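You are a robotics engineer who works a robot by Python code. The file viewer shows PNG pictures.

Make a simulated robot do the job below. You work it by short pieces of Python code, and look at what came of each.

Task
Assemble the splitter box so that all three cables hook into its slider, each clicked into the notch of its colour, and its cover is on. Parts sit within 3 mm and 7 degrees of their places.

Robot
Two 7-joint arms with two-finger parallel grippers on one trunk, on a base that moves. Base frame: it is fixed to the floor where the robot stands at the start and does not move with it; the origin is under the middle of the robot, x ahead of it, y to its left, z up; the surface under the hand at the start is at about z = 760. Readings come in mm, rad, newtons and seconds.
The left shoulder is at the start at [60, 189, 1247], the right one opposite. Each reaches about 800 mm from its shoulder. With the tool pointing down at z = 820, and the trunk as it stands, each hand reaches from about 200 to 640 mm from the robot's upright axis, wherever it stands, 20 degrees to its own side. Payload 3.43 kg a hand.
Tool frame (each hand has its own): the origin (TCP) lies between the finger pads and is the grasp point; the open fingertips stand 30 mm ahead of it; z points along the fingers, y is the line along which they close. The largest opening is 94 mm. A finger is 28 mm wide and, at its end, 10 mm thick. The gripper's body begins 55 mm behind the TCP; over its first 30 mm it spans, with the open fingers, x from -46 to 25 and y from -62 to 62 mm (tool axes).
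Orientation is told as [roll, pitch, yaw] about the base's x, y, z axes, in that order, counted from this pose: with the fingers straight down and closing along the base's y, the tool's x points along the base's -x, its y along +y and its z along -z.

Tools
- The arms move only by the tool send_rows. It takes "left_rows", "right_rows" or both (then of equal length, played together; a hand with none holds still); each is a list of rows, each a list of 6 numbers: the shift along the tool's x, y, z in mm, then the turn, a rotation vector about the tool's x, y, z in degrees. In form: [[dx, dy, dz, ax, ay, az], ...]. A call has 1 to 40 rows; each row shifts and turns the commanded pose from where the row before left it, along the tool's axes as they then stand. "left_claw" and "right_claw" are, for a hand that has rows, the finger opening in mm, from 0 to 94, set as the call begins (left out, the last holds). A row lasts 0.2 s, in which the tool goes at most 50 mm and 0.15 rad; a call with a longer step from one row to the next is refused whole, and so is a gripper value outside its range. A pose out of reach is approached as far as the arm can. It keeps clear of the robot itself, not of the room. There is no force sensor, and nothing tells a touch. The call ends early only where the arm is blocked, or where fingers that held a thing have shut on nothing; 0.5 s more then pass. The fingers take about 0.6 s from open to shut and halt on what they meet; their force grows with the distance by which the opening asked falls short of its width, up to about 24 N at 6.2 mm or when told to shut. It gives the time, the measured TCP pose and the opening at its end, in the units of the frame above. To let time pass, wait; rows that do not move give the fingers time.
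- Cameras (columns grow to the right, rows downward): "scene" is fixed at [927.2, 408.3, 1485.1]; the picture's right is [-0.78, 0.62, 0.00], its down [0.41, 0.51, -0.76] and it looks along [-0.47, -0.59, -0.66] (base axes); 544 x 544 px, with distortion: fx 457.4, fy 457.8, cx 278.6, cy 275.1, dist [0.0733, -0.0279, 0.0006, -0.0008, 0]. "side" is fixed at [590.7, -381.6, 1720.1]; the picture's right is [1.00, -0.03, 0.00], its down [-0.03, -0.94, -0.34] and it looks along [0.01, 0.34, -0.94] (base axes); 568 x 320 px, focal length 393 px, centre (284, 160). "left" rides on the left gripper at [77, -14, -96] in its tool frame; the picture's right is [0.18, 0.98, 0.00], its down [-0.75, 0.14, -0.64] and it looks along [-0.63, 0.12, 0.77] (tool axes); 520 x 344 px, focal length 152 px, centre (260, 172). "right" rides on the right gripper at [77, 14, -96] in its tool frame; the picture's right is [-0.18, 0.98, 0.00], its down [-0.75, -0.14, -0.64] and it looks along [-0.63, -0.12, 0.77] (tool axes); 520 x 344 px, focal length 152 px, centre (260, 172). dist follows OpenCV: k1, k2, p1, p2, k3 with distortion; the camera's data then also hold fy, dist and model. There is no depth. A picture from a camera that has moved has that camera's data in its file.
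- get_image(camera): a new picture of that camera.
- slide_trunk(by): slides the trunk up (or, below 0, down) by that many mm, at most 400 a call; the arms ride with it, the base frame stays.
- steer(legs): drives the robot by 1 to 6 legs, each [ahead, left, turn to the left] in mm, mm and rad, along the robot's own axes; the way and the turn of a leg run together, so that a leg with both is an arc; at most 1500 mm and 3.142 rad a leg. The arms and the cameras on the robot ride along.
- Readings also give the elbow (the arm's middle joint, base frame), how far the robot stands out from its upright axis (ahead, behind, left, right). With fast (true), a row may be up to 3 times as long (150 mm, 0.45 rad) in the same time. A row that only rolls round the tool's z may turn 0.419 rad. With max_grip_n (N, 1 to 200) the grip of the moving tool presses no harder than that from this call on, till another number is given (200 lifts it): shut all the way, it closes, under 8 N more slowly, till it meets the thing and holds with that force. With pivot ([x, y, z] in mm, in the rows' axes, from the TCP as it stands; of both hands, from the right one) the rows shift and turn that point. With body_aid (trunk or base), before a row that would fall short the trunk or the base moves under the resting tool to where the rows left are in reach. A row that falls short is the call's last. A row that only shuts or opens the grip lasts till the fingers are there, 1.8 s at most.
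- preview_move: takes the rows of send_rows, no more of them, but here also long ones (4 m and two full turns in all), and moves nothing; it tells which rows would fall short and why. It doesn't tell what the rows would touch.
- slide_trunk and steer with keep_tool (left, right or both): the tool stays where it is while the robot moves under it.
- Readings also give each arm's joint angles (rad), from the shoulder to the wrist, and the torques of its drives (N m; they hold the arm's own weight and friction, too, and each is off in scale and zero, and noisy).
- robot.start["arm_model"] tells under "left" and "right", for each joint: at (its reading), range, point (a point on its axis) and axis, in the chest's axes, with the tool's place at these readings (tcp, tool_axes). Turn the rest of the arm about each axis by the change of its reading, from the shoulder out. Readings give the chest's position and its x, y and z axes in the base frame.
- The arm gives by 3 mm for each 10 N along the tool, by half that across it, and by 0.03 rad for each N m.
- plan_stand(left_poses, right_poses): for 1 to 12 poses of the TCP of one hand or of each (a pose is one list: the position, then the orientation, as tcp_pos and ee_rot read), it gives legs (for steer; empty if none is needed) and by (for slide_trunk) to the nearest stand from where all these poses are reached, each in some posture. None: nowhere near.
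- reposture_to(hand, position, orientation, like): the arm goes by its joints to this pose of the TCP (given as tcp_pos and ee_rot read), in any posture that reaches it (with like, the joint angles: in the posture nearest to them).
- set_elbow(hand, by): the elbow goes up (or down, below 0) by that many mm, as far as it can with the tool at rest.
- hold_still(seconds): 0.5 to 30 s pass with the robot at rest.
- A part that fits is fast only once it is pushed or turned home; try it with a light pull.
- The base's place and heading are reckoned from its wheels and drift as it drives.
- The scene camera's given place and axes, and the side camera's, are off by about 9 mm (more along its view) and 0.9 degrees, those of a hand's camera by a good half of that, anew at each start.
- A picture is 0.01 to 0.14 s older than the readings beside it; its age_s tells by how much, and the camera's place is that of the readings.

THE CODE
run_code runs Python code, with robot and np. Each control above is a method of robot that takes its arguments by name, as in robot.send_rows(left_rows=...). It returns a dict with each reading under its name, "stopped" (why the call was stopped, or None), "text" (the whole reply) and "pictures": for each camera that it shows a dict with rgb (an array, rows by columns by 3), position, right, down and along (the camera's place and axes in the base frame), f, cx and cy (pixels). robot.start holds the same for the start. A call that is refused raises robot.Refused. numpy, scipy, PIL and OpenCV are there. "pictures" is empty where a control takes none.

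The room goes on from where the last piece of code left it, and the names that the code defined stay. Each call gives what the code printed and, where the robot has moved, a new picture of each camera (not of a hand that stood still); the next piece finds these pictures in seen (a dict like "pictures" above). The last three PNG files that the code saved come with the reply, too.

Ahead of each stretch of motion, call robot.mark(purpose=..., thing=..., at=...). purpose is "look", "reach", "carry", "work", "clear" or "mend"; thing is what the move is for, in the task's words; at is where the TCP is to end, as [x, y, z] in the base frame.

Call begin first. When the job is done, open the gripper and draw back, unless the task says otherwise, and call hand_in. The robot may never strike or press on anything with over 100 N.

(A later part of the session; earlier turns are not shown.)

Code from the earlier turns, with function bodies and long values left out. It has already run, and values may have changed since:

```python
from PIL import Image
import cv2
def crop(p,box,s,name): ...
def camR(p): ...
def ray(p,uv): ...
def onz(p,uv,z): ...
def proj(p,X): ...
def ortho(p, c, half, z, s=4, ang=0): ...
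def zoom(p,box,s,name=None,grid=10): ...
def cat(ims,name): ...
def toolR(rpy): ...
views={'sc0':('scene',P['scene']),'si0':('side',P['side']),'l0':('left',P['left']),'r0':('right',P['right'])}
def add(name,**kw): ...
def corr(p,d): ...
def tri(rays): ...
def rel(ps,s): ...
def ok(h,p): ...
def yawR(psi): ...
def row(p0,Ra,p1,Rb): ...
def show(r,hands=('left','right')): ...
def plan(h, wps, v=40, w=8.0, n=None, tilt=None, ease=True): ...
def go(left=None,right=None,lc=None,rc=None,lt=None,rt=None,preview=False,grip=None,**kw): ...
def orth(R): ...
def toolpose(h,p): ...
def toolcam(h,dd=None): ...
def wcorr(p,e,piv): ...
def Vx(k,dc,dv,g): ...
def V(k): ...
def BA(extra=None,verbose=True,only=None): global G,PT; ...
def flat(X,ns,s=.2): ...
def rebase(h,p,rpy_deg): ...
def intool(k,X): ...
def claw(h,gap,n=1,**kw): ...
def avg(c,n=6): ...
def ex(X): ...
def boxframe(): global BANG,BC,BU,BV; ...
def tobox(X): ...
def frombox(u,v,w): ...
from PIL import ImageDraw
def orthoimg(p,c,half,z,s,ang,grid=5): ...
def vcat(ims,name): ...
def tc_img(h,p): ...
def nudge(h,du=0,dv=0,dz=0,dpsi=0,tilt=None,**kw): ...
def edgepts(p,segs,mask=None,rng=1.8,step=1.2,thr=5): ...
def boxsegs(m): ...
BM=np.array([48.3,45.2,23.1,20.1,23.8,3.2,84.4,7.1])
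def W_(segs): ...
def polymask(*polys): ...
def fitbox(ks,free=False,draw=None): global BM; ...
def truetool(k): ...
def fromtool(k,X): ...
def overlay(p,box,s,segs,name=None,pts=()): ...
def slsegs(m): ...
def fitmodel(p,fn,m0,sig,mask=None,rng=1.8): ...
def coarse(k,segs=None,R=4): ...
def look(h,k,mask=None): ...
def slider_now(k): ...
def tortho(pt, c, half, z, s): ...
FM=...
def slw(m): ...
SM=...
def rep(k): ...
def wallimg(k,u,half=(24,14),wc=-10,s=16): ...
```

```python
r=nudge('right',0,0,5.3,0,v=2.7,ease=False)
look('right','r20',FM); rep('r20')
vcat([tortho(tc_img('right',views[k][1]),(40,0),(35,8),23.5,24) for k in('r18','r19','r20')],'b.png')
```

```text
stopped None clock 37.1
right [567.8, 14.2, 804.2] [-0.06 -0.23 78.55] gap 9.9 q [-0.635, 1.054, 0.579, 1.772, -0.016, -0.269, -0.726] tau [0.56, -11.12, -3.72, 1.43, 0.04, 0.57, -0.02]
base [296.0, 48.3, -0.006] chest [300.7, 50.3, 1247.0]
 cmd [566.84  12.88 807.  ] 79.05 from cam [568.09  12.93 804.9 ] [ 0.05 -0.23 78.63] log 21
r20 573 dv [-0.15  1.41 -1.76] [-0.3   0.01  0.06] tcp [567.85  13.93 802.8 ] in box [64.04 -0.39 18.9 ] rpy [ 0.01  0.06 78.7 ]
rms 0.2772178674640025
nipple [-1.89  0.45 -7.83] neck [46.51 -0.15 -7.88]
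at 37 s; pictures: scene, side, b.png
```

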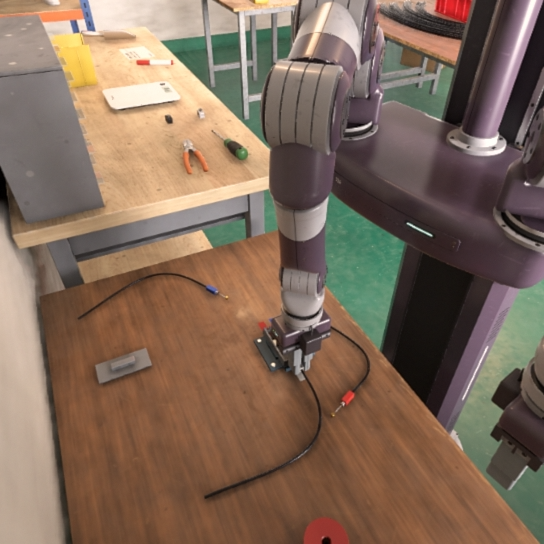

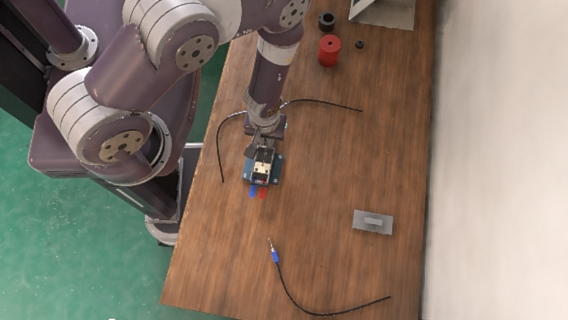

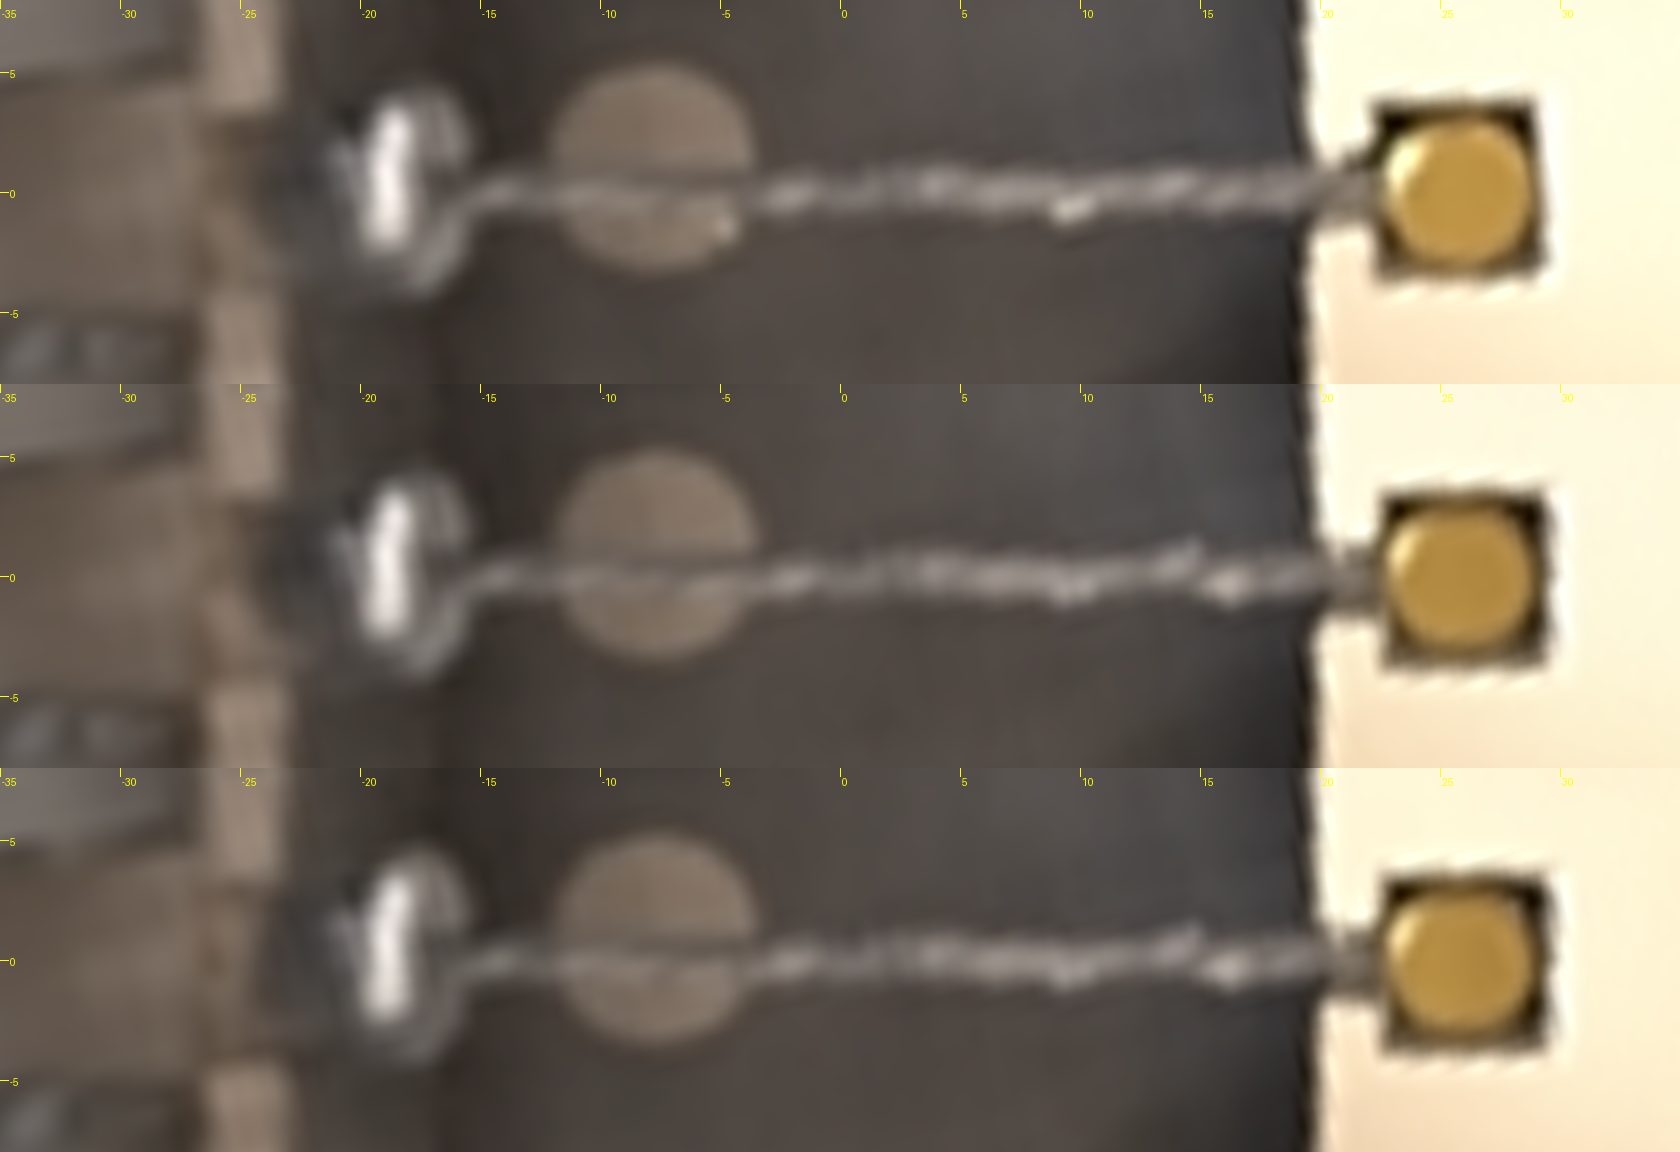

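```python
r=nudge('right',0,0,1.5,0)
look('right','r21',FM); rep('r21')
vcat([tortho(tc_img('right',views[k][1]),(40,0),(35,8),23.5,24) for k in('r20','r21')],'b.png')
```

```text
stopped None clock 37.6
right [567.3, 14.6, 806.2] [ 0.11 -0.29 78.72] gap 9.9 q [-0.634, 1.049, 0.579, 1.775, -0.016, -0.269, -0.726] tau [0.34, -11.07, -3.29, 1.68, 0.16, 0.57, -0.11]
base [296.0, 48.3, -0.006] chest [300.7, 50.4, 1247.2]
 cmd [566.84  12.88 808.5 ] 79.05 from cam [567.1  13.9 806.9] [ 0.03 -0.3  78.75] log 22
r21 571 dv [ 0.69  0.62 -3.67] [-0.39  0.01 -0.03] tcp [567.82  13.94 802.8 ] in box [64.04 -0.42 18.9 ] rpy [-0.04  0.08 78.73]
rms 0.29526421938213376
nipple [-1.89  0.48 -7.81] neck [46.51 -0.15 -7.88]
at 38 s; pictures: scene, side, b.png
```

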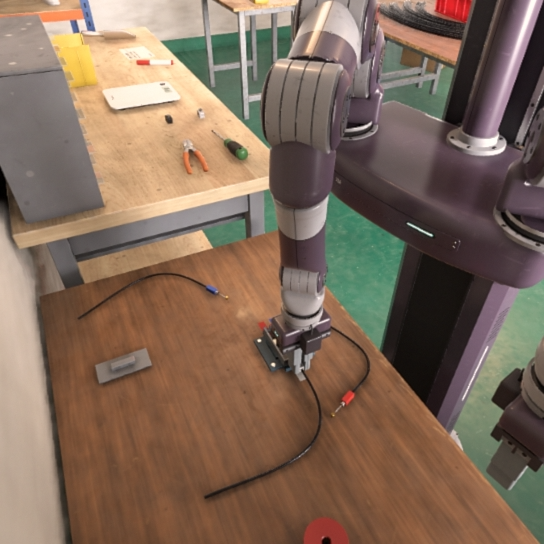

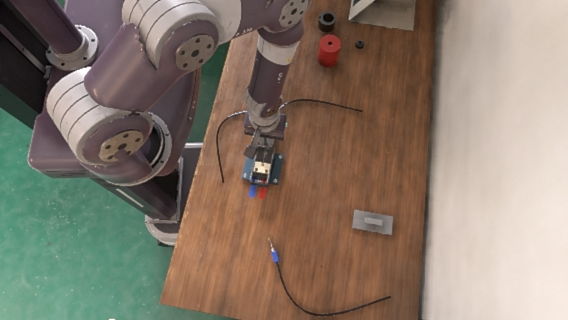

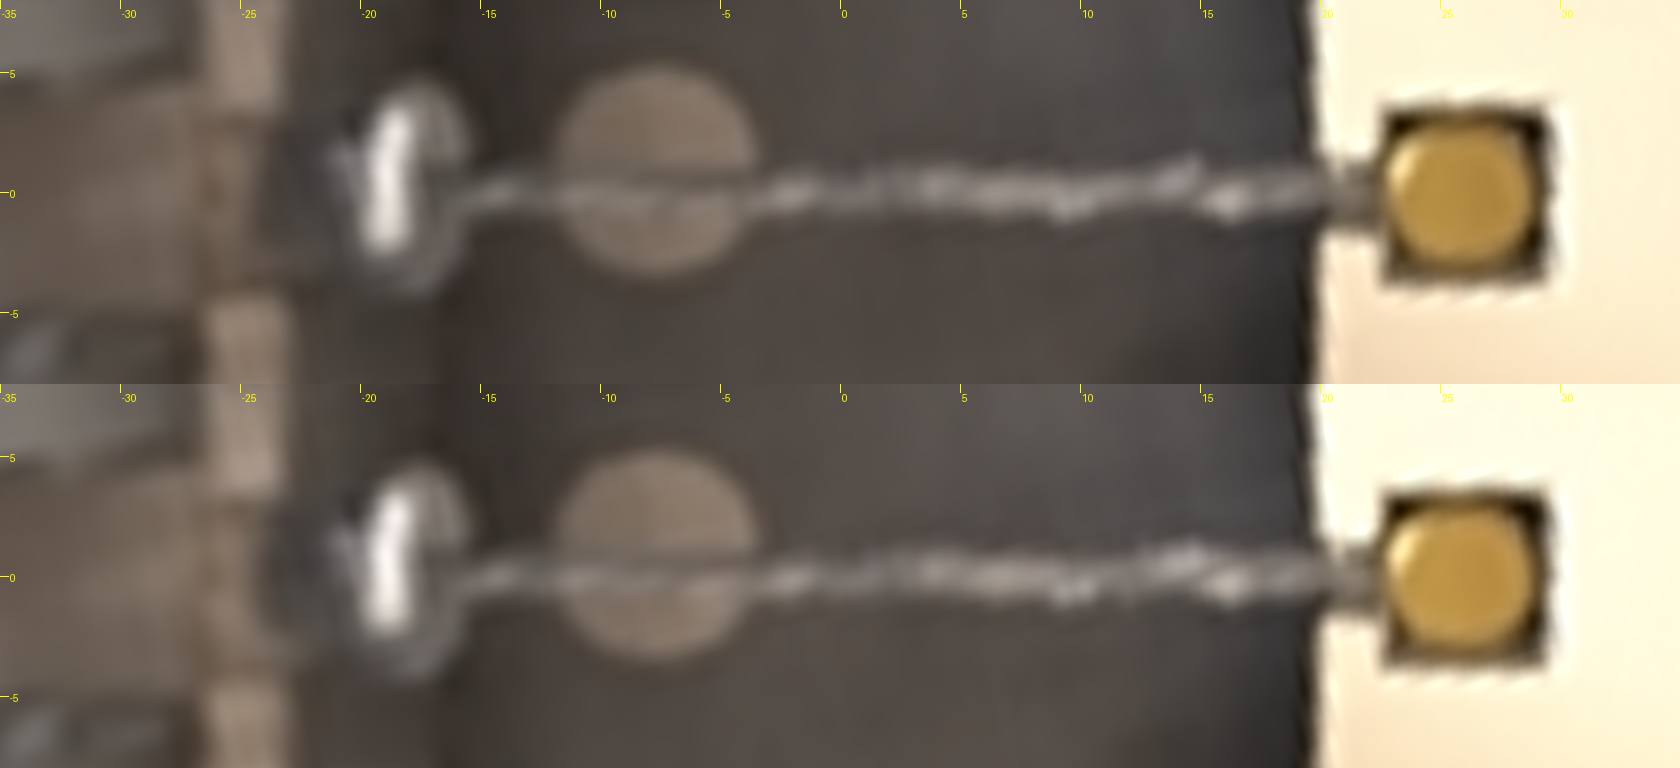

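```python
r=nudge('right',0,0,-3.8,0,v=2,ease=False)
look('right','r22',FM); rep('r22')
cat([zoom(views[k][1],(185,0,330,150),4,None,10) for k in('r19','r21','r22')],'a.png')
def diffim(a,b,box,s):
    A=cv2.cvtColor(a['rgb'],cv2.COLOR_RGB2GRAY);B=cv2.cvtColor(b['rgb'],cv2.COLOR_RGB2GRAY); return zoom({'rgb':np.dstack([A,B,B])},box,s,None,10)
cat([diffim(views['r19'][1],views[k][1],(140,0,340,150),4) for k in('r21','r22')],'b.png')
```

```text
stopped None clock 38.3
right [567.4, 13.7, 802.4] [ 0.11  0.11 78.72] gap 9.9 q [-0.637, 1.061, 0.576, 1.763, -0.002, -0.26, -0.738] tau [-0.09, -10.41, -3.03, 1.29, 0.13, 0.52, -0.05]
base [296.0, 48.3, -0.006] chest [300.7, 50.5, 1247.2]
 cmd [566.84  12.88 804.7 ] 79.05 from cam [567.62  14.   803.28] [ 0.02  0.09 78.65] log 23
r22 573 dv [ 0.33  0.06 -0.57] [-0.05 -0.    0.07] tcp [567.87  14.01 802.65] in box [64.12 -0.38 18.75] rpy [ 0.01  0.14 78.72]
rms 0.27627262789903123
nipple [-1.84  0.48 -7.89] neck [46.56 -0.14 -8.01]
at 38 s; pictures: scene, right, side, a.png, b.png
```

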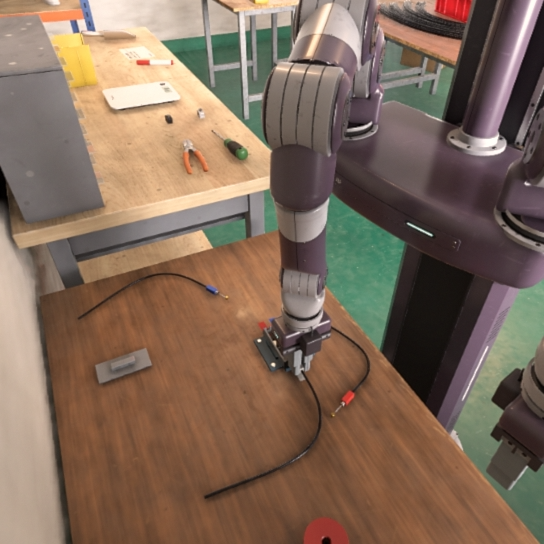

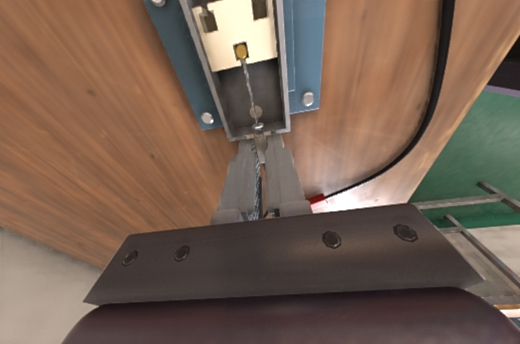

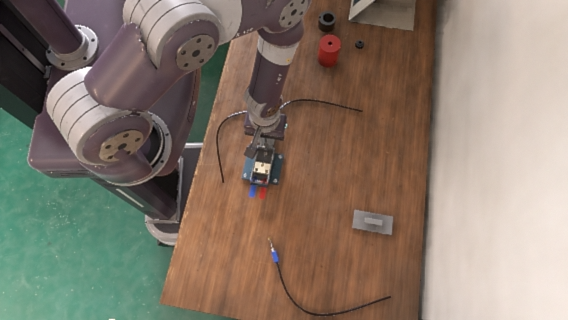

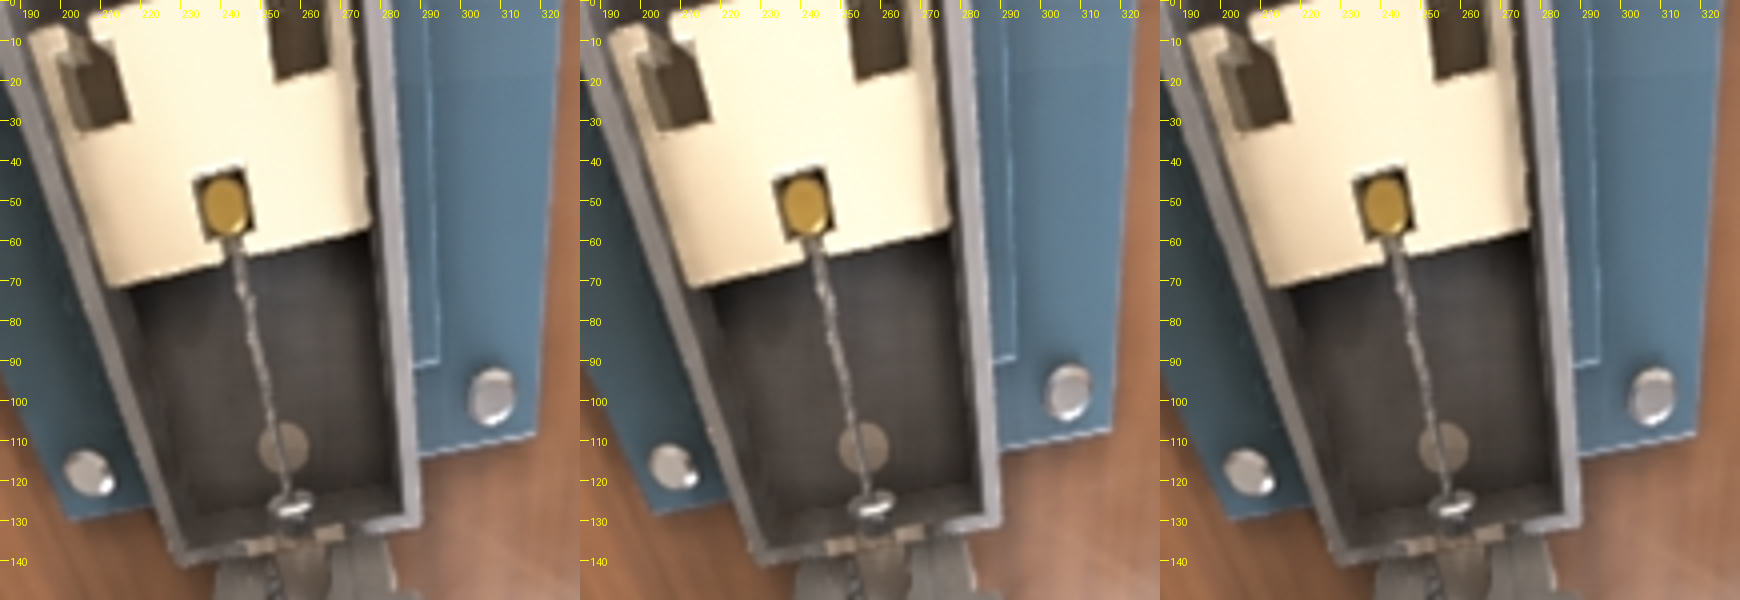

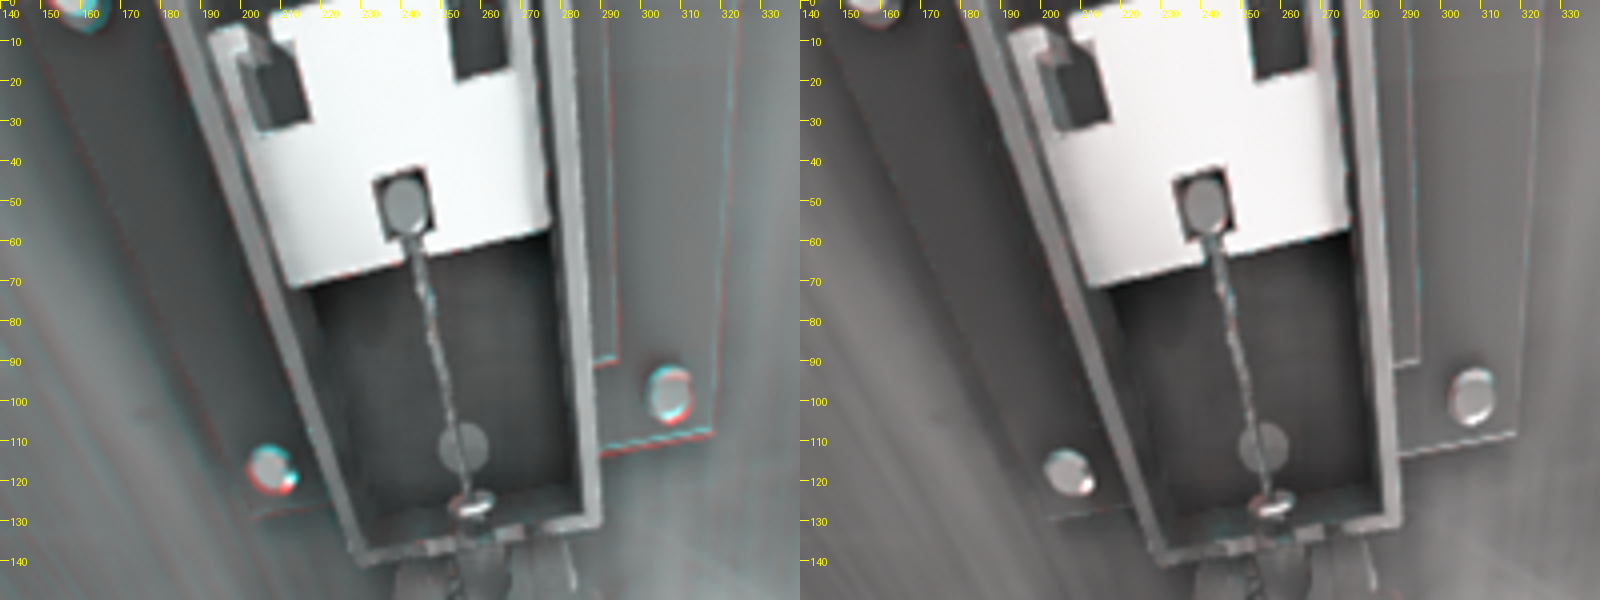

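```python
robot.mark(purpose='clear',thing='white cable',at=[568,14,840])
r=claw('right',24); views['r23']=('right',avg('right'))
rebase('right',[567.8,13.8,802.9],[0.03,0.15,78.7])
robot.mark(purpose='reach',thing='blue cable',at=[582,-281,793])
r=go(right=[(567.8,13.8,842,78.7),(585,-130,865,0),(582,-280.6,815,-74.2)],rt=[0,0,0],w=8.4)
views['r24']=('right',avg('right')); pt=tc_img('right',views['r24'][1]); zt=truetool('r24')[0][2]-760.2; print(zt)
vcat([tortho(pt,(20,0),(40,12),z,20) for z in(zt-11,zt-6)],'b.png')
zoom(pt,(190,0,320,180),6,'a.png',10)
```

```text
stopped None clock 39.0
right [567.9, 13.7, 802.9] [ 0.11  0.17 78.72] gap 24.1 q [-0.637, 1.061, 0.576, 1.765, 0.0, -0.258, -0.74] tau [-0.16, -10.92, -4.5, 0.07, 0.12, 0.05, -0.07]
base [295.9, 48.2, -0.006] chest [300.4, 50.0, 1247.2]
 cmd [566.84  12.88 804.7 ] 79.05 from cam [567.16  12.31 803.7 ] [ 0.15  0.27 78.8 ] log 24
stopped None clock 44.2
right [581.6, -280.4, 813.7] [ -0.17   0.06 -74.03] gap 24.1 q [0.557, 1.0, 0.609, 1.761, 0.007, -0.229, 0.724] tau [-0.31, -11.37, -4.66, 0.22, 0.0, 0.06, 0.03]
base [295.9, 48.3, -0.006] chest [299.6, 49.3, 1246.6]
 cmd [ 582.  -280.6  815. ] -74.2 from cam [ 581.74 -281.68  815.75] [ -0.28   0.02 -73.97] log 25
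55.550356149856384
at 44 s; pictures: scene, right, side, b.png, a.png
```

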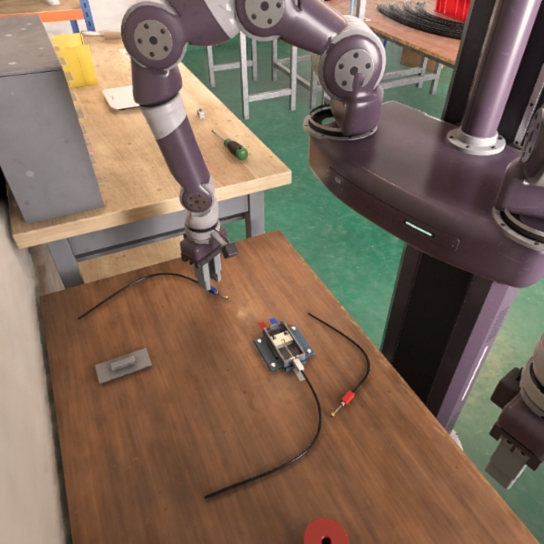

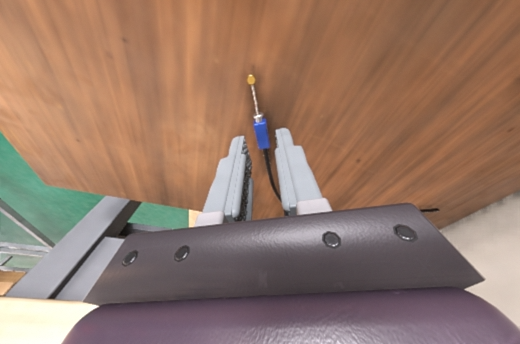

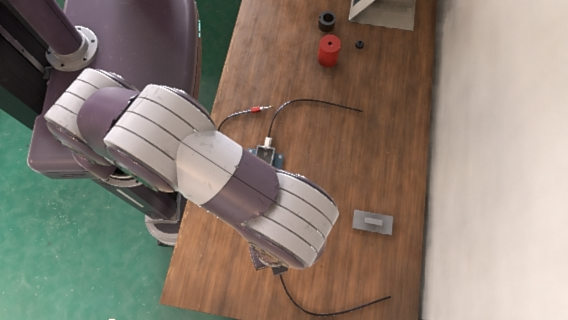

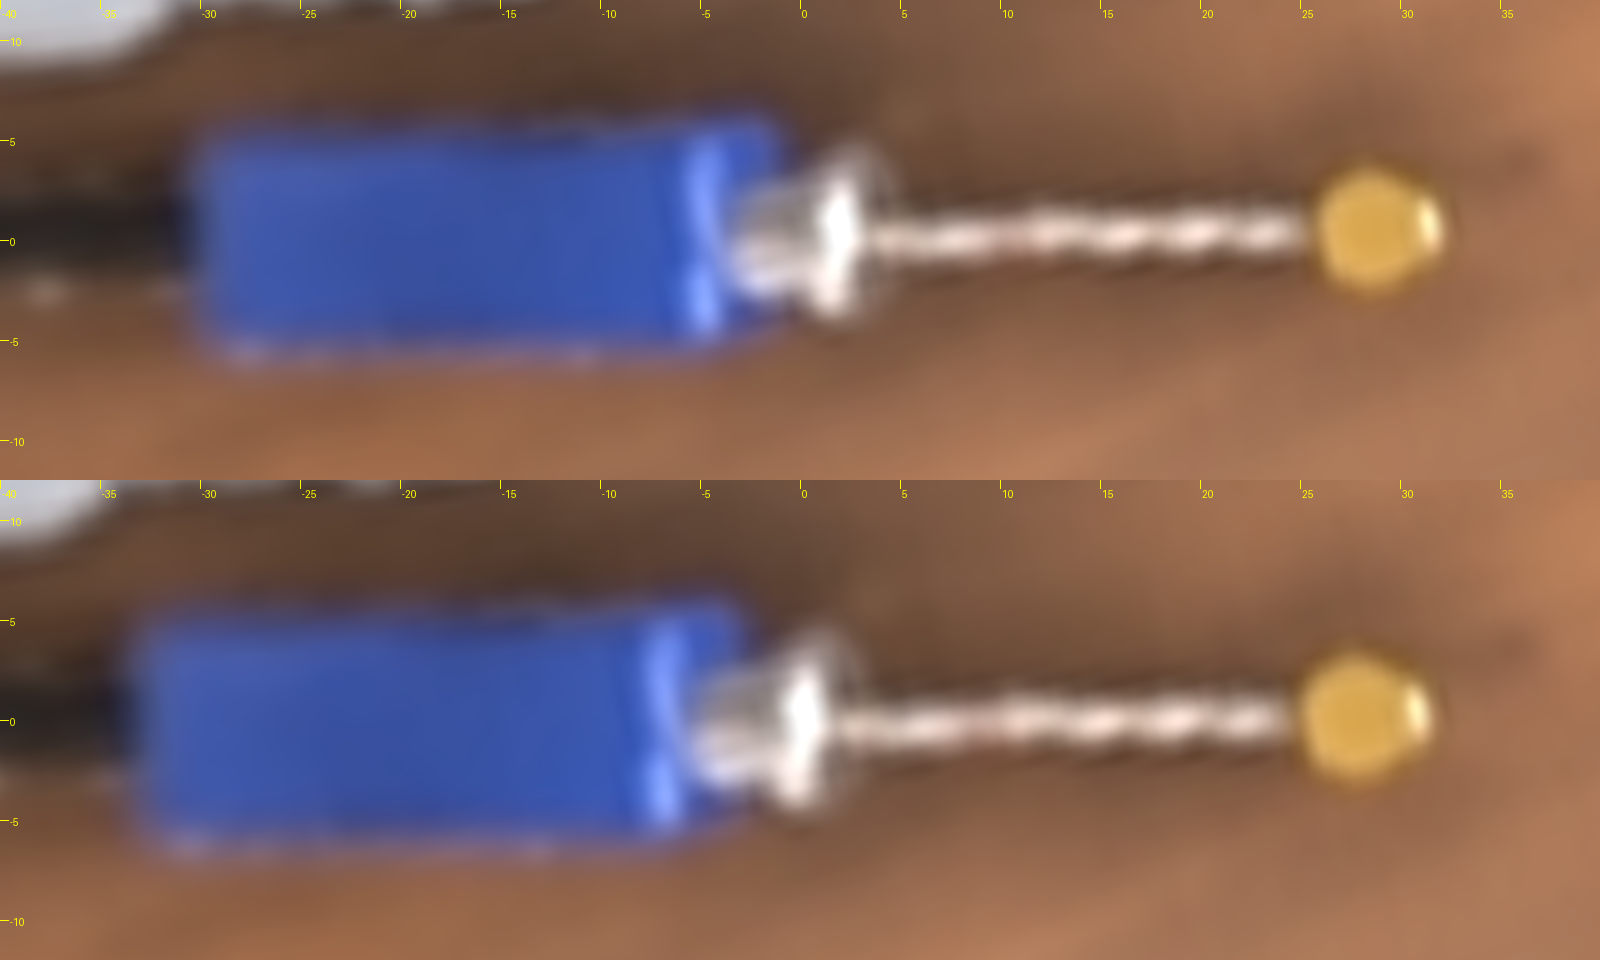

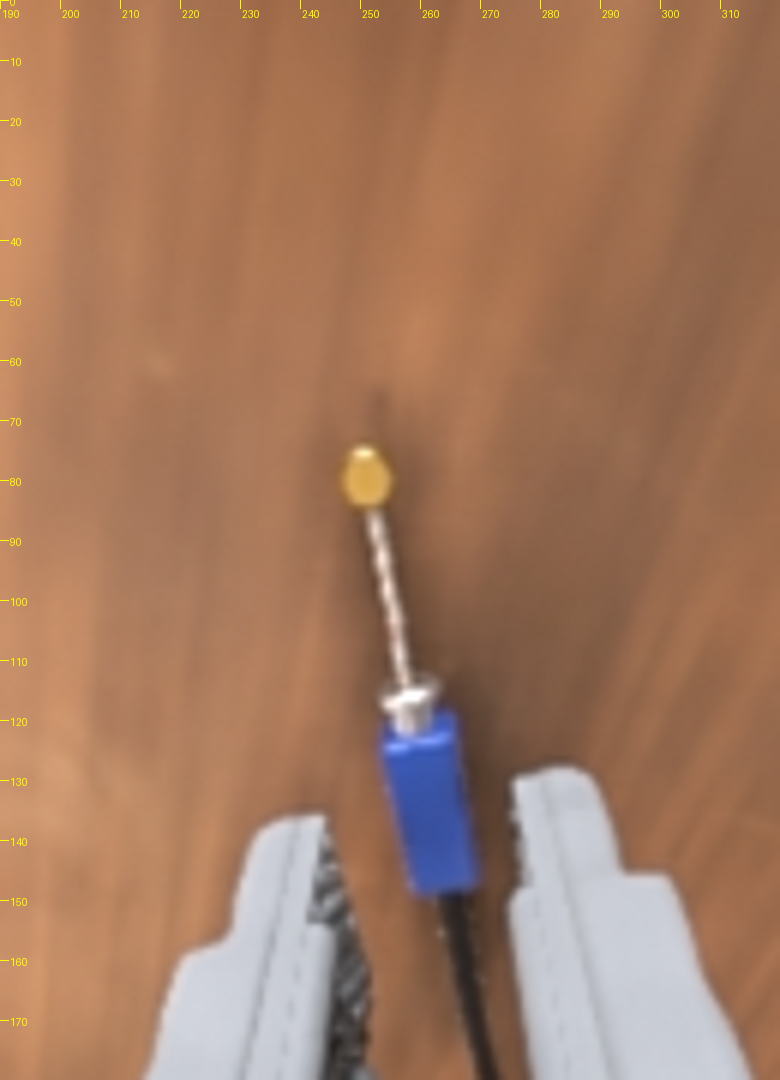

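```python
rebase('right',[581.8,-281.1,815.2],[-0.2,0.03,-74.05])
r=go(right=[(581.9,-281.4,792.6,-74.3)],rt=[0,0,0],v=12)
views['r25']=('right',avg('right')); pt=tc_img('right',views['r25'][1])
vcat([tortho(pt,(20,0),(40,14),z,20) for z in(21.5,)],'b.png')
```

```text
stopped None clock 45.0
right [581.8, -281.1, 790.8] [  0.46   0.06 -74.54] gap 24.1 q [0.562, 1.082, 0.614, 1.689, -0.024, -0.25, 0.757] tau [0.2, -11.95, -4.32, 0.21, -0.1, -0.11, -0.02]
base [296.0, 48.3, -0.006] chest [299.6, 49.1, 1246.6]
 cmd [ 581.9 -281.4  792.6] -74.3 from cam [ 581.94 -282.66  791.67] [  0.35  -0.04 -74.52] log 26
at 45 s; pictures: scene, right, side, b.png
```

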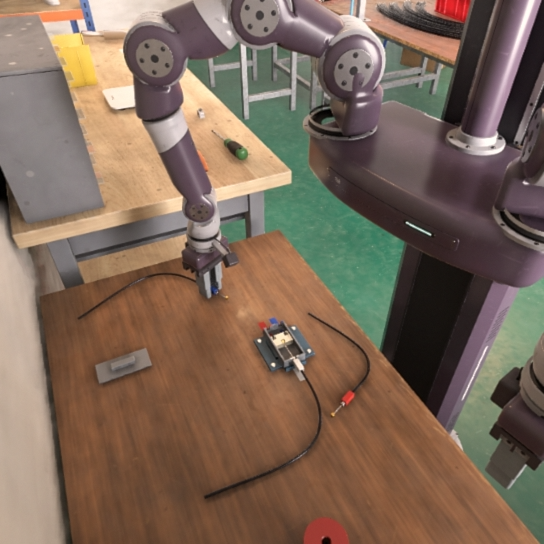

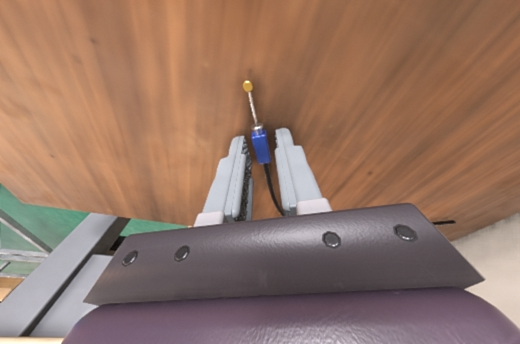

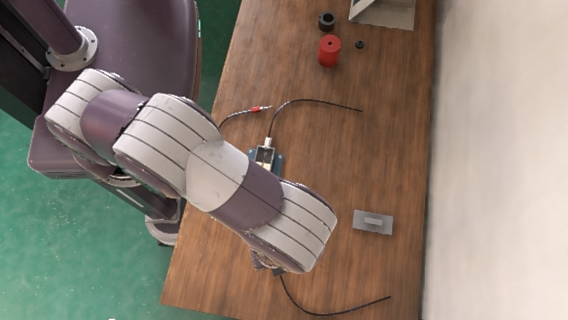

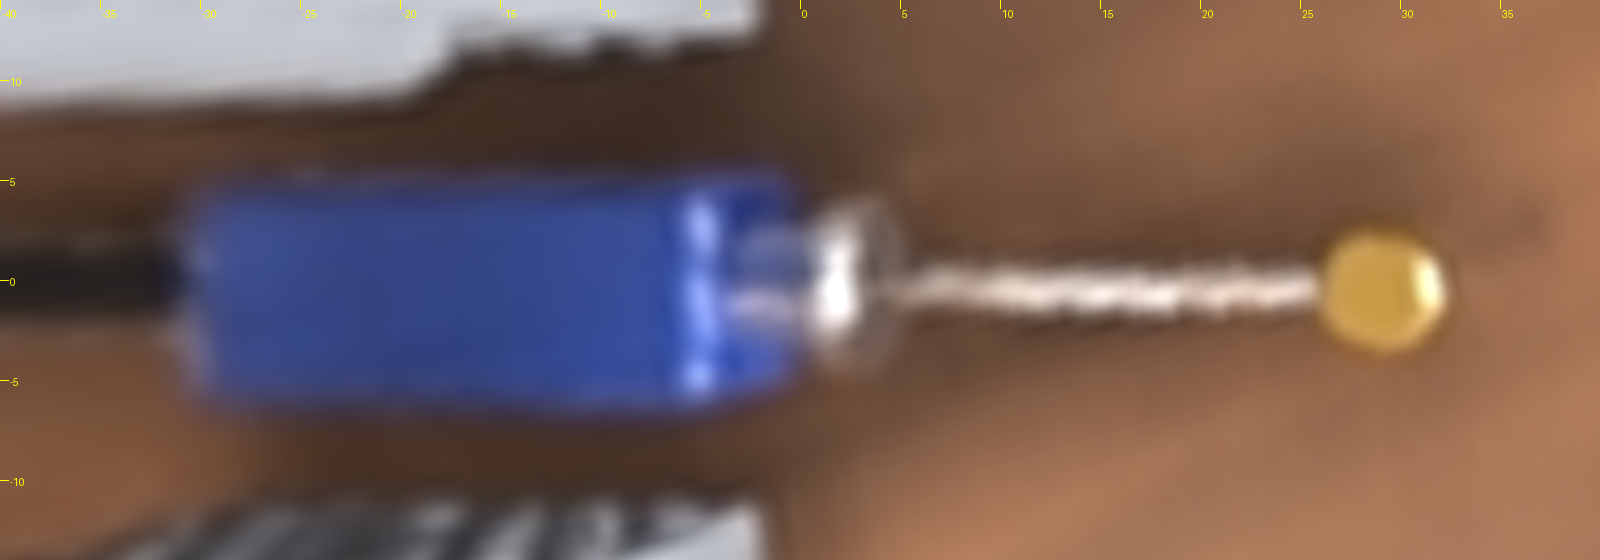

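```python
r=claw('right',0); views['r26']=('right',avg('right'))
if 6<r['right_finger_gap']<13:
    rebase('right',[581.9,-281.7,791.7],[0.15,0.0,-74.45])
    T=frombox(-64.6,-13,37); robot.mark(purpose='carry',thing='blue cable',at=[float(T[0]),float(T[1]),803])
    r=go(right=[(578,-270,825,-76),(535,-135,838,-99),(*T,-102.1)],rt=[0,0,0],v=28)
    FM2=polymask([(229,158),(238,153),(242,135),(251,133),(250,122),(264,121),(268,130),(278,129),(283,146),(292,147),(315,210),(208,225)],[(240,78),(254,78),(262,125),(250,125)])
    look('right','r27',FM2)
    SM=fitmodel(V('r27'),slw,SM,np.array([2,1,.7,.03,.01,.01,.01,.01,.01]),FM2,rng=2.5); print(SM)
    overlay(V('r27'),(210,0,340,160),7,W_(boxsegs(BM))+slw(SM),'a.png')
    vcat([tortho(tc_img('right',views[k][1]),(30,0),(25,8),z,30) for k,z in(('r26',22.8),('r27',22.8))],'b.png')
```

```text
stopped None clock 45.6
right [581.8, -279.5, 791.0] [  0.46   0.06 -74.54] gap 10.0 q [0.56, 1.08, 0.614, 1.691, -0.023, -0.25, 0.757] tau [0.23, -11.43, -4.49, 0.18, -0.03, 0.02, -0.02]
base [296.0, 48.3, -0.006] chest [299.6, 49.3, 1246.6]
 cmd [ 581.9 -281.4  792.6] -74.3 from cam [ 582.9  -281.21  792.14] [  0.36  -0.02 -74.49] log 27
stopped None clock 48.0
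right [529.9, -107.9, 819.8] [  -0.23    0.11 -101.87] gap 10.0 q [-0.185, 0.981, 0.749, 1.955, -0.007, -0.543, 1.965] tau [0.36, -10.19, -2.88, 1.72, -0.04, -0.04, -0.07]
base [295.9, 48.3, -0.006] chest [301.5, 49.9, 1246.4]
 cmd [ 528.6  -109.22  820.9 ] -102.1 from cam [ 529.37 -108.08  823.01] [  -0.16    0.1  -101.84] log 28
r27 420 dv [ 0.59  0.05 -1.33] [-0.14 -0.01 -0.04] tcp [ 529.94 -108.21  821.83] in box [-63.34 -11.9   37.93] rpy [  -0.12   -0.04 -101.88]
rms 0.3082814504268773
[-8.94  0.47 -3.02 -0.   19.6  13.14  6.95  3.53  3.45]
at 48 s; pictures: scene, right, side, a.png, b.png
```

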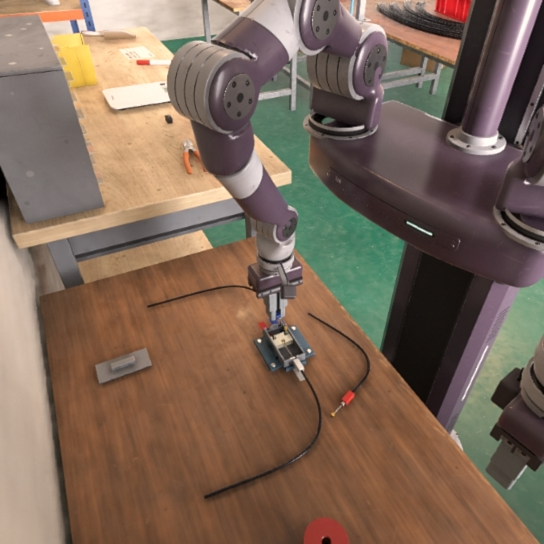

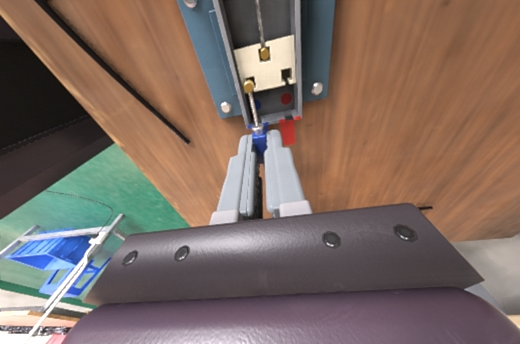

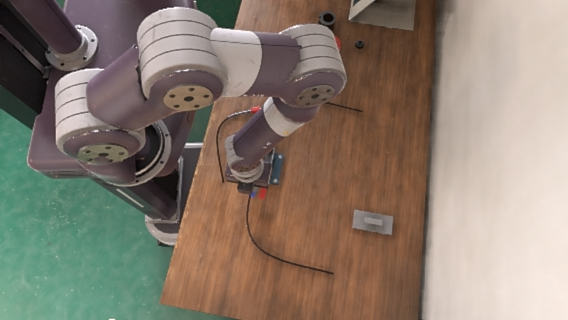

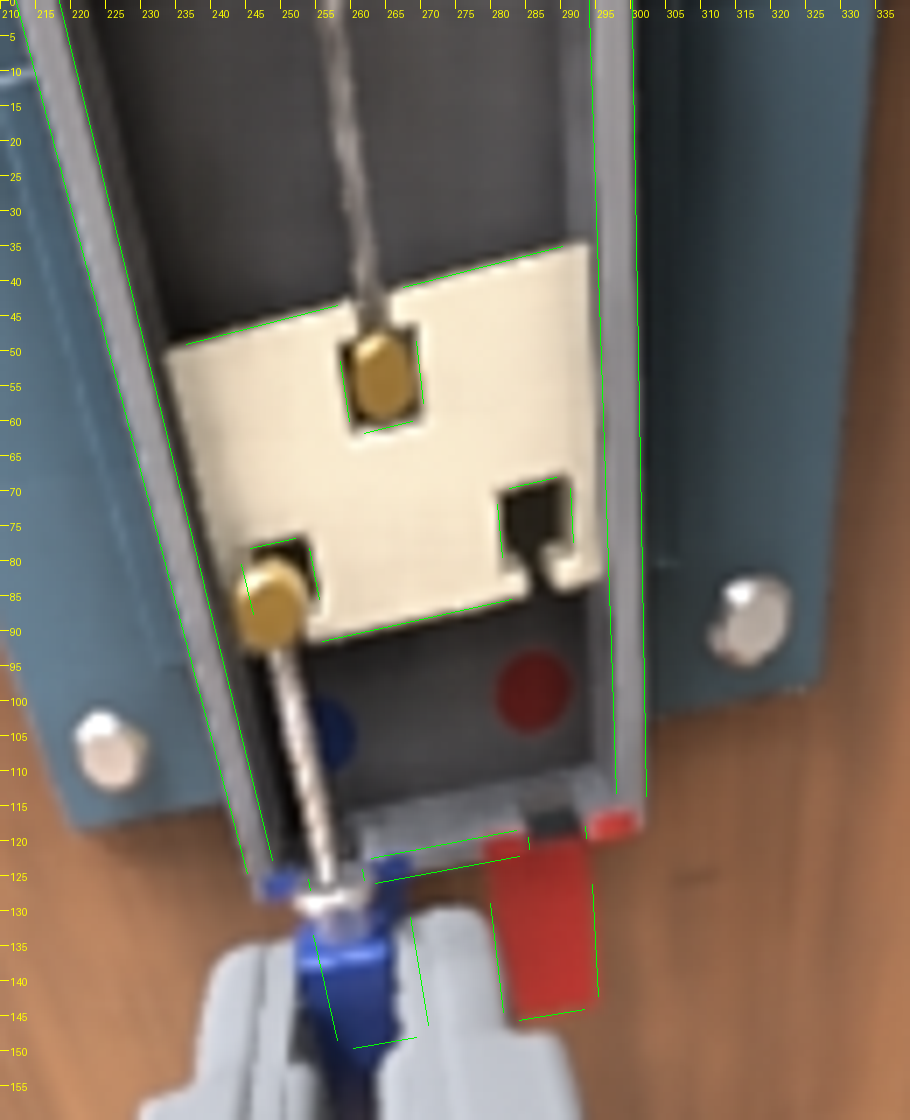

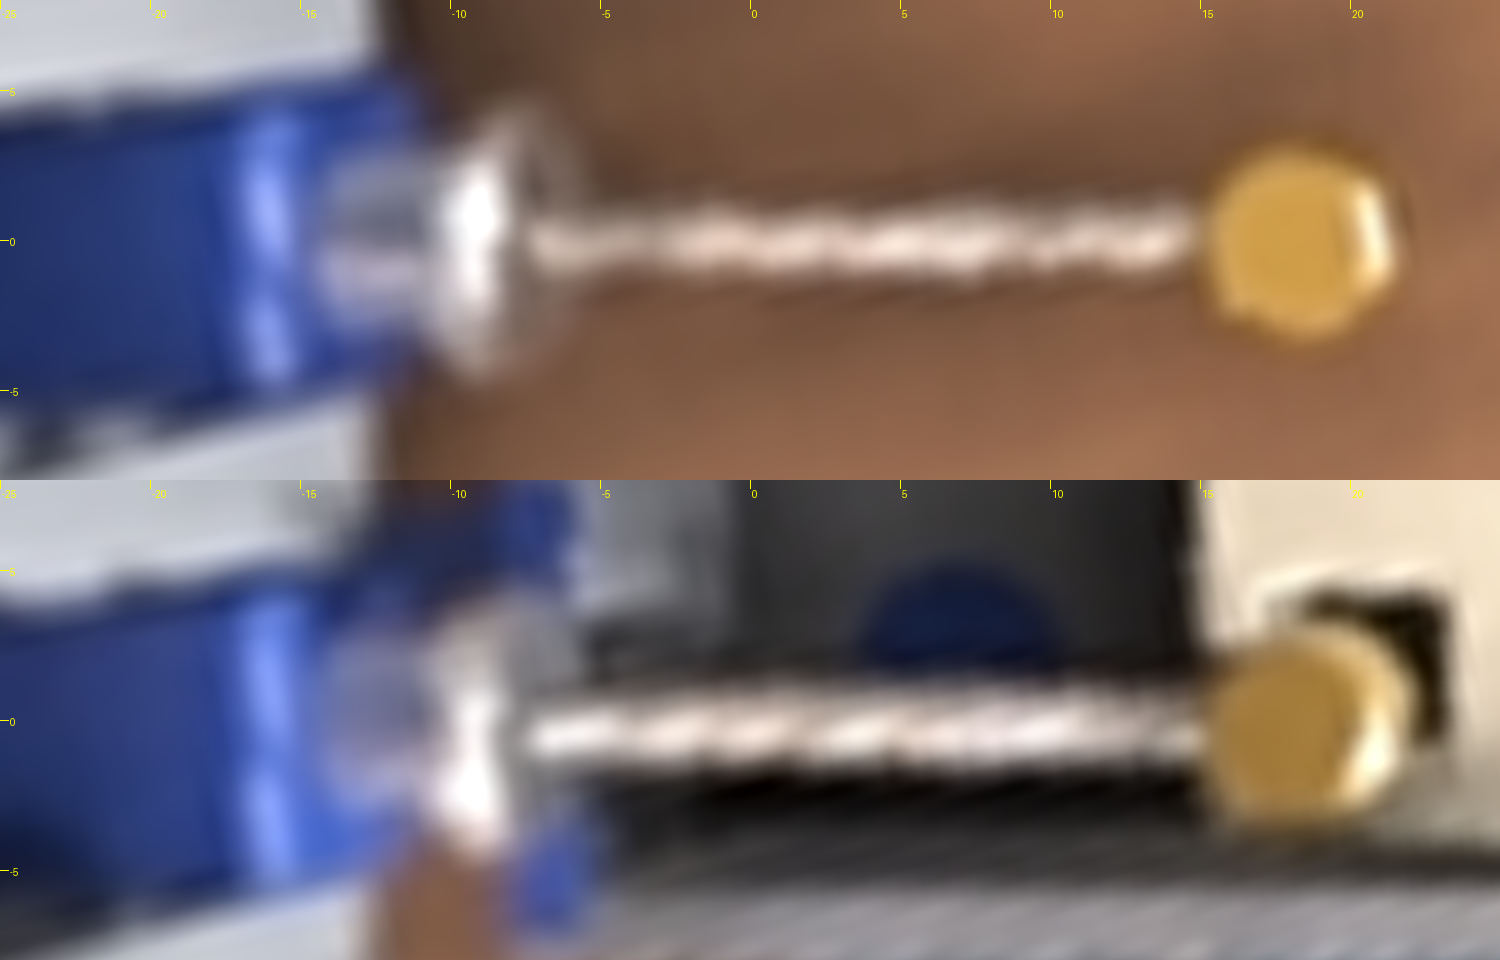

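```python
NIP=np.array([48.15,-0.5,26.3]); NECK=np.array([17.05,-0.3,26.3]); rep('r27')
def chk(h,k,mask):
    look(h,k,mask); rep(k); s=fitmodel(V(k),slw,SM,np.array([2,1,.4,.03,.01,.01,.01,.01,.01]),mask,rng=2.5); print('slider',s[:4])
    overlay(V(k),(180,0,340,160),6,W_(boxsegs(BM))+slw(s),'a.png')
    vcat([tortho(tc_img(h,views[kk][1]),(30,0),(25,8),22.8,28) for kk in list(views)[-2:]],'b.png')
r=nudge('right',-0.55,-0.85,-6,-0.9,v=3,ease=False)
chk('right','r28',FM2)
```

```text
nipple [-15.21 -12.62  11.6 ] neck [-46.31 -12.31  11.62]
stopped None clock 49.7
right [529.0, -109.8, 815.7] [   0.17   -0.17 -102.96] gap 10.0 q [-0.187, 1.002, 0.756, 1.934, 0.007, -0.552, 1.974] tau [-0.27, -9.32, -2.79, 1.56, 0.06, -0.1, 0.01]
base [296.0, 48.3, -0.006] chest [301.5, 50.0, 1246.4]
 cmd [ 527.65 -109.58  814.9 ] -103.0 from cam [ 529.11 -110.3   815.77] [   0.12   -0.22 -102.79] log 29
r28 471 dv [ 0.12  0.55 -0.01] [ 0.   -0.02 -0.04] tcp [ 529.21 -109.72  815.76] in box [-64.97 -12.3   31.85] rpy [   0.13   -0.22 -102.83]
rms 0.29350976652102156
nipple [-16.92 -12.1    5.37] neck [-48.02 -12.31   5.49]
slider [-9.13  0.51 -3.12  0.  ]
at 50 s; pictures: scene, right, side, a.png, b.png
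```

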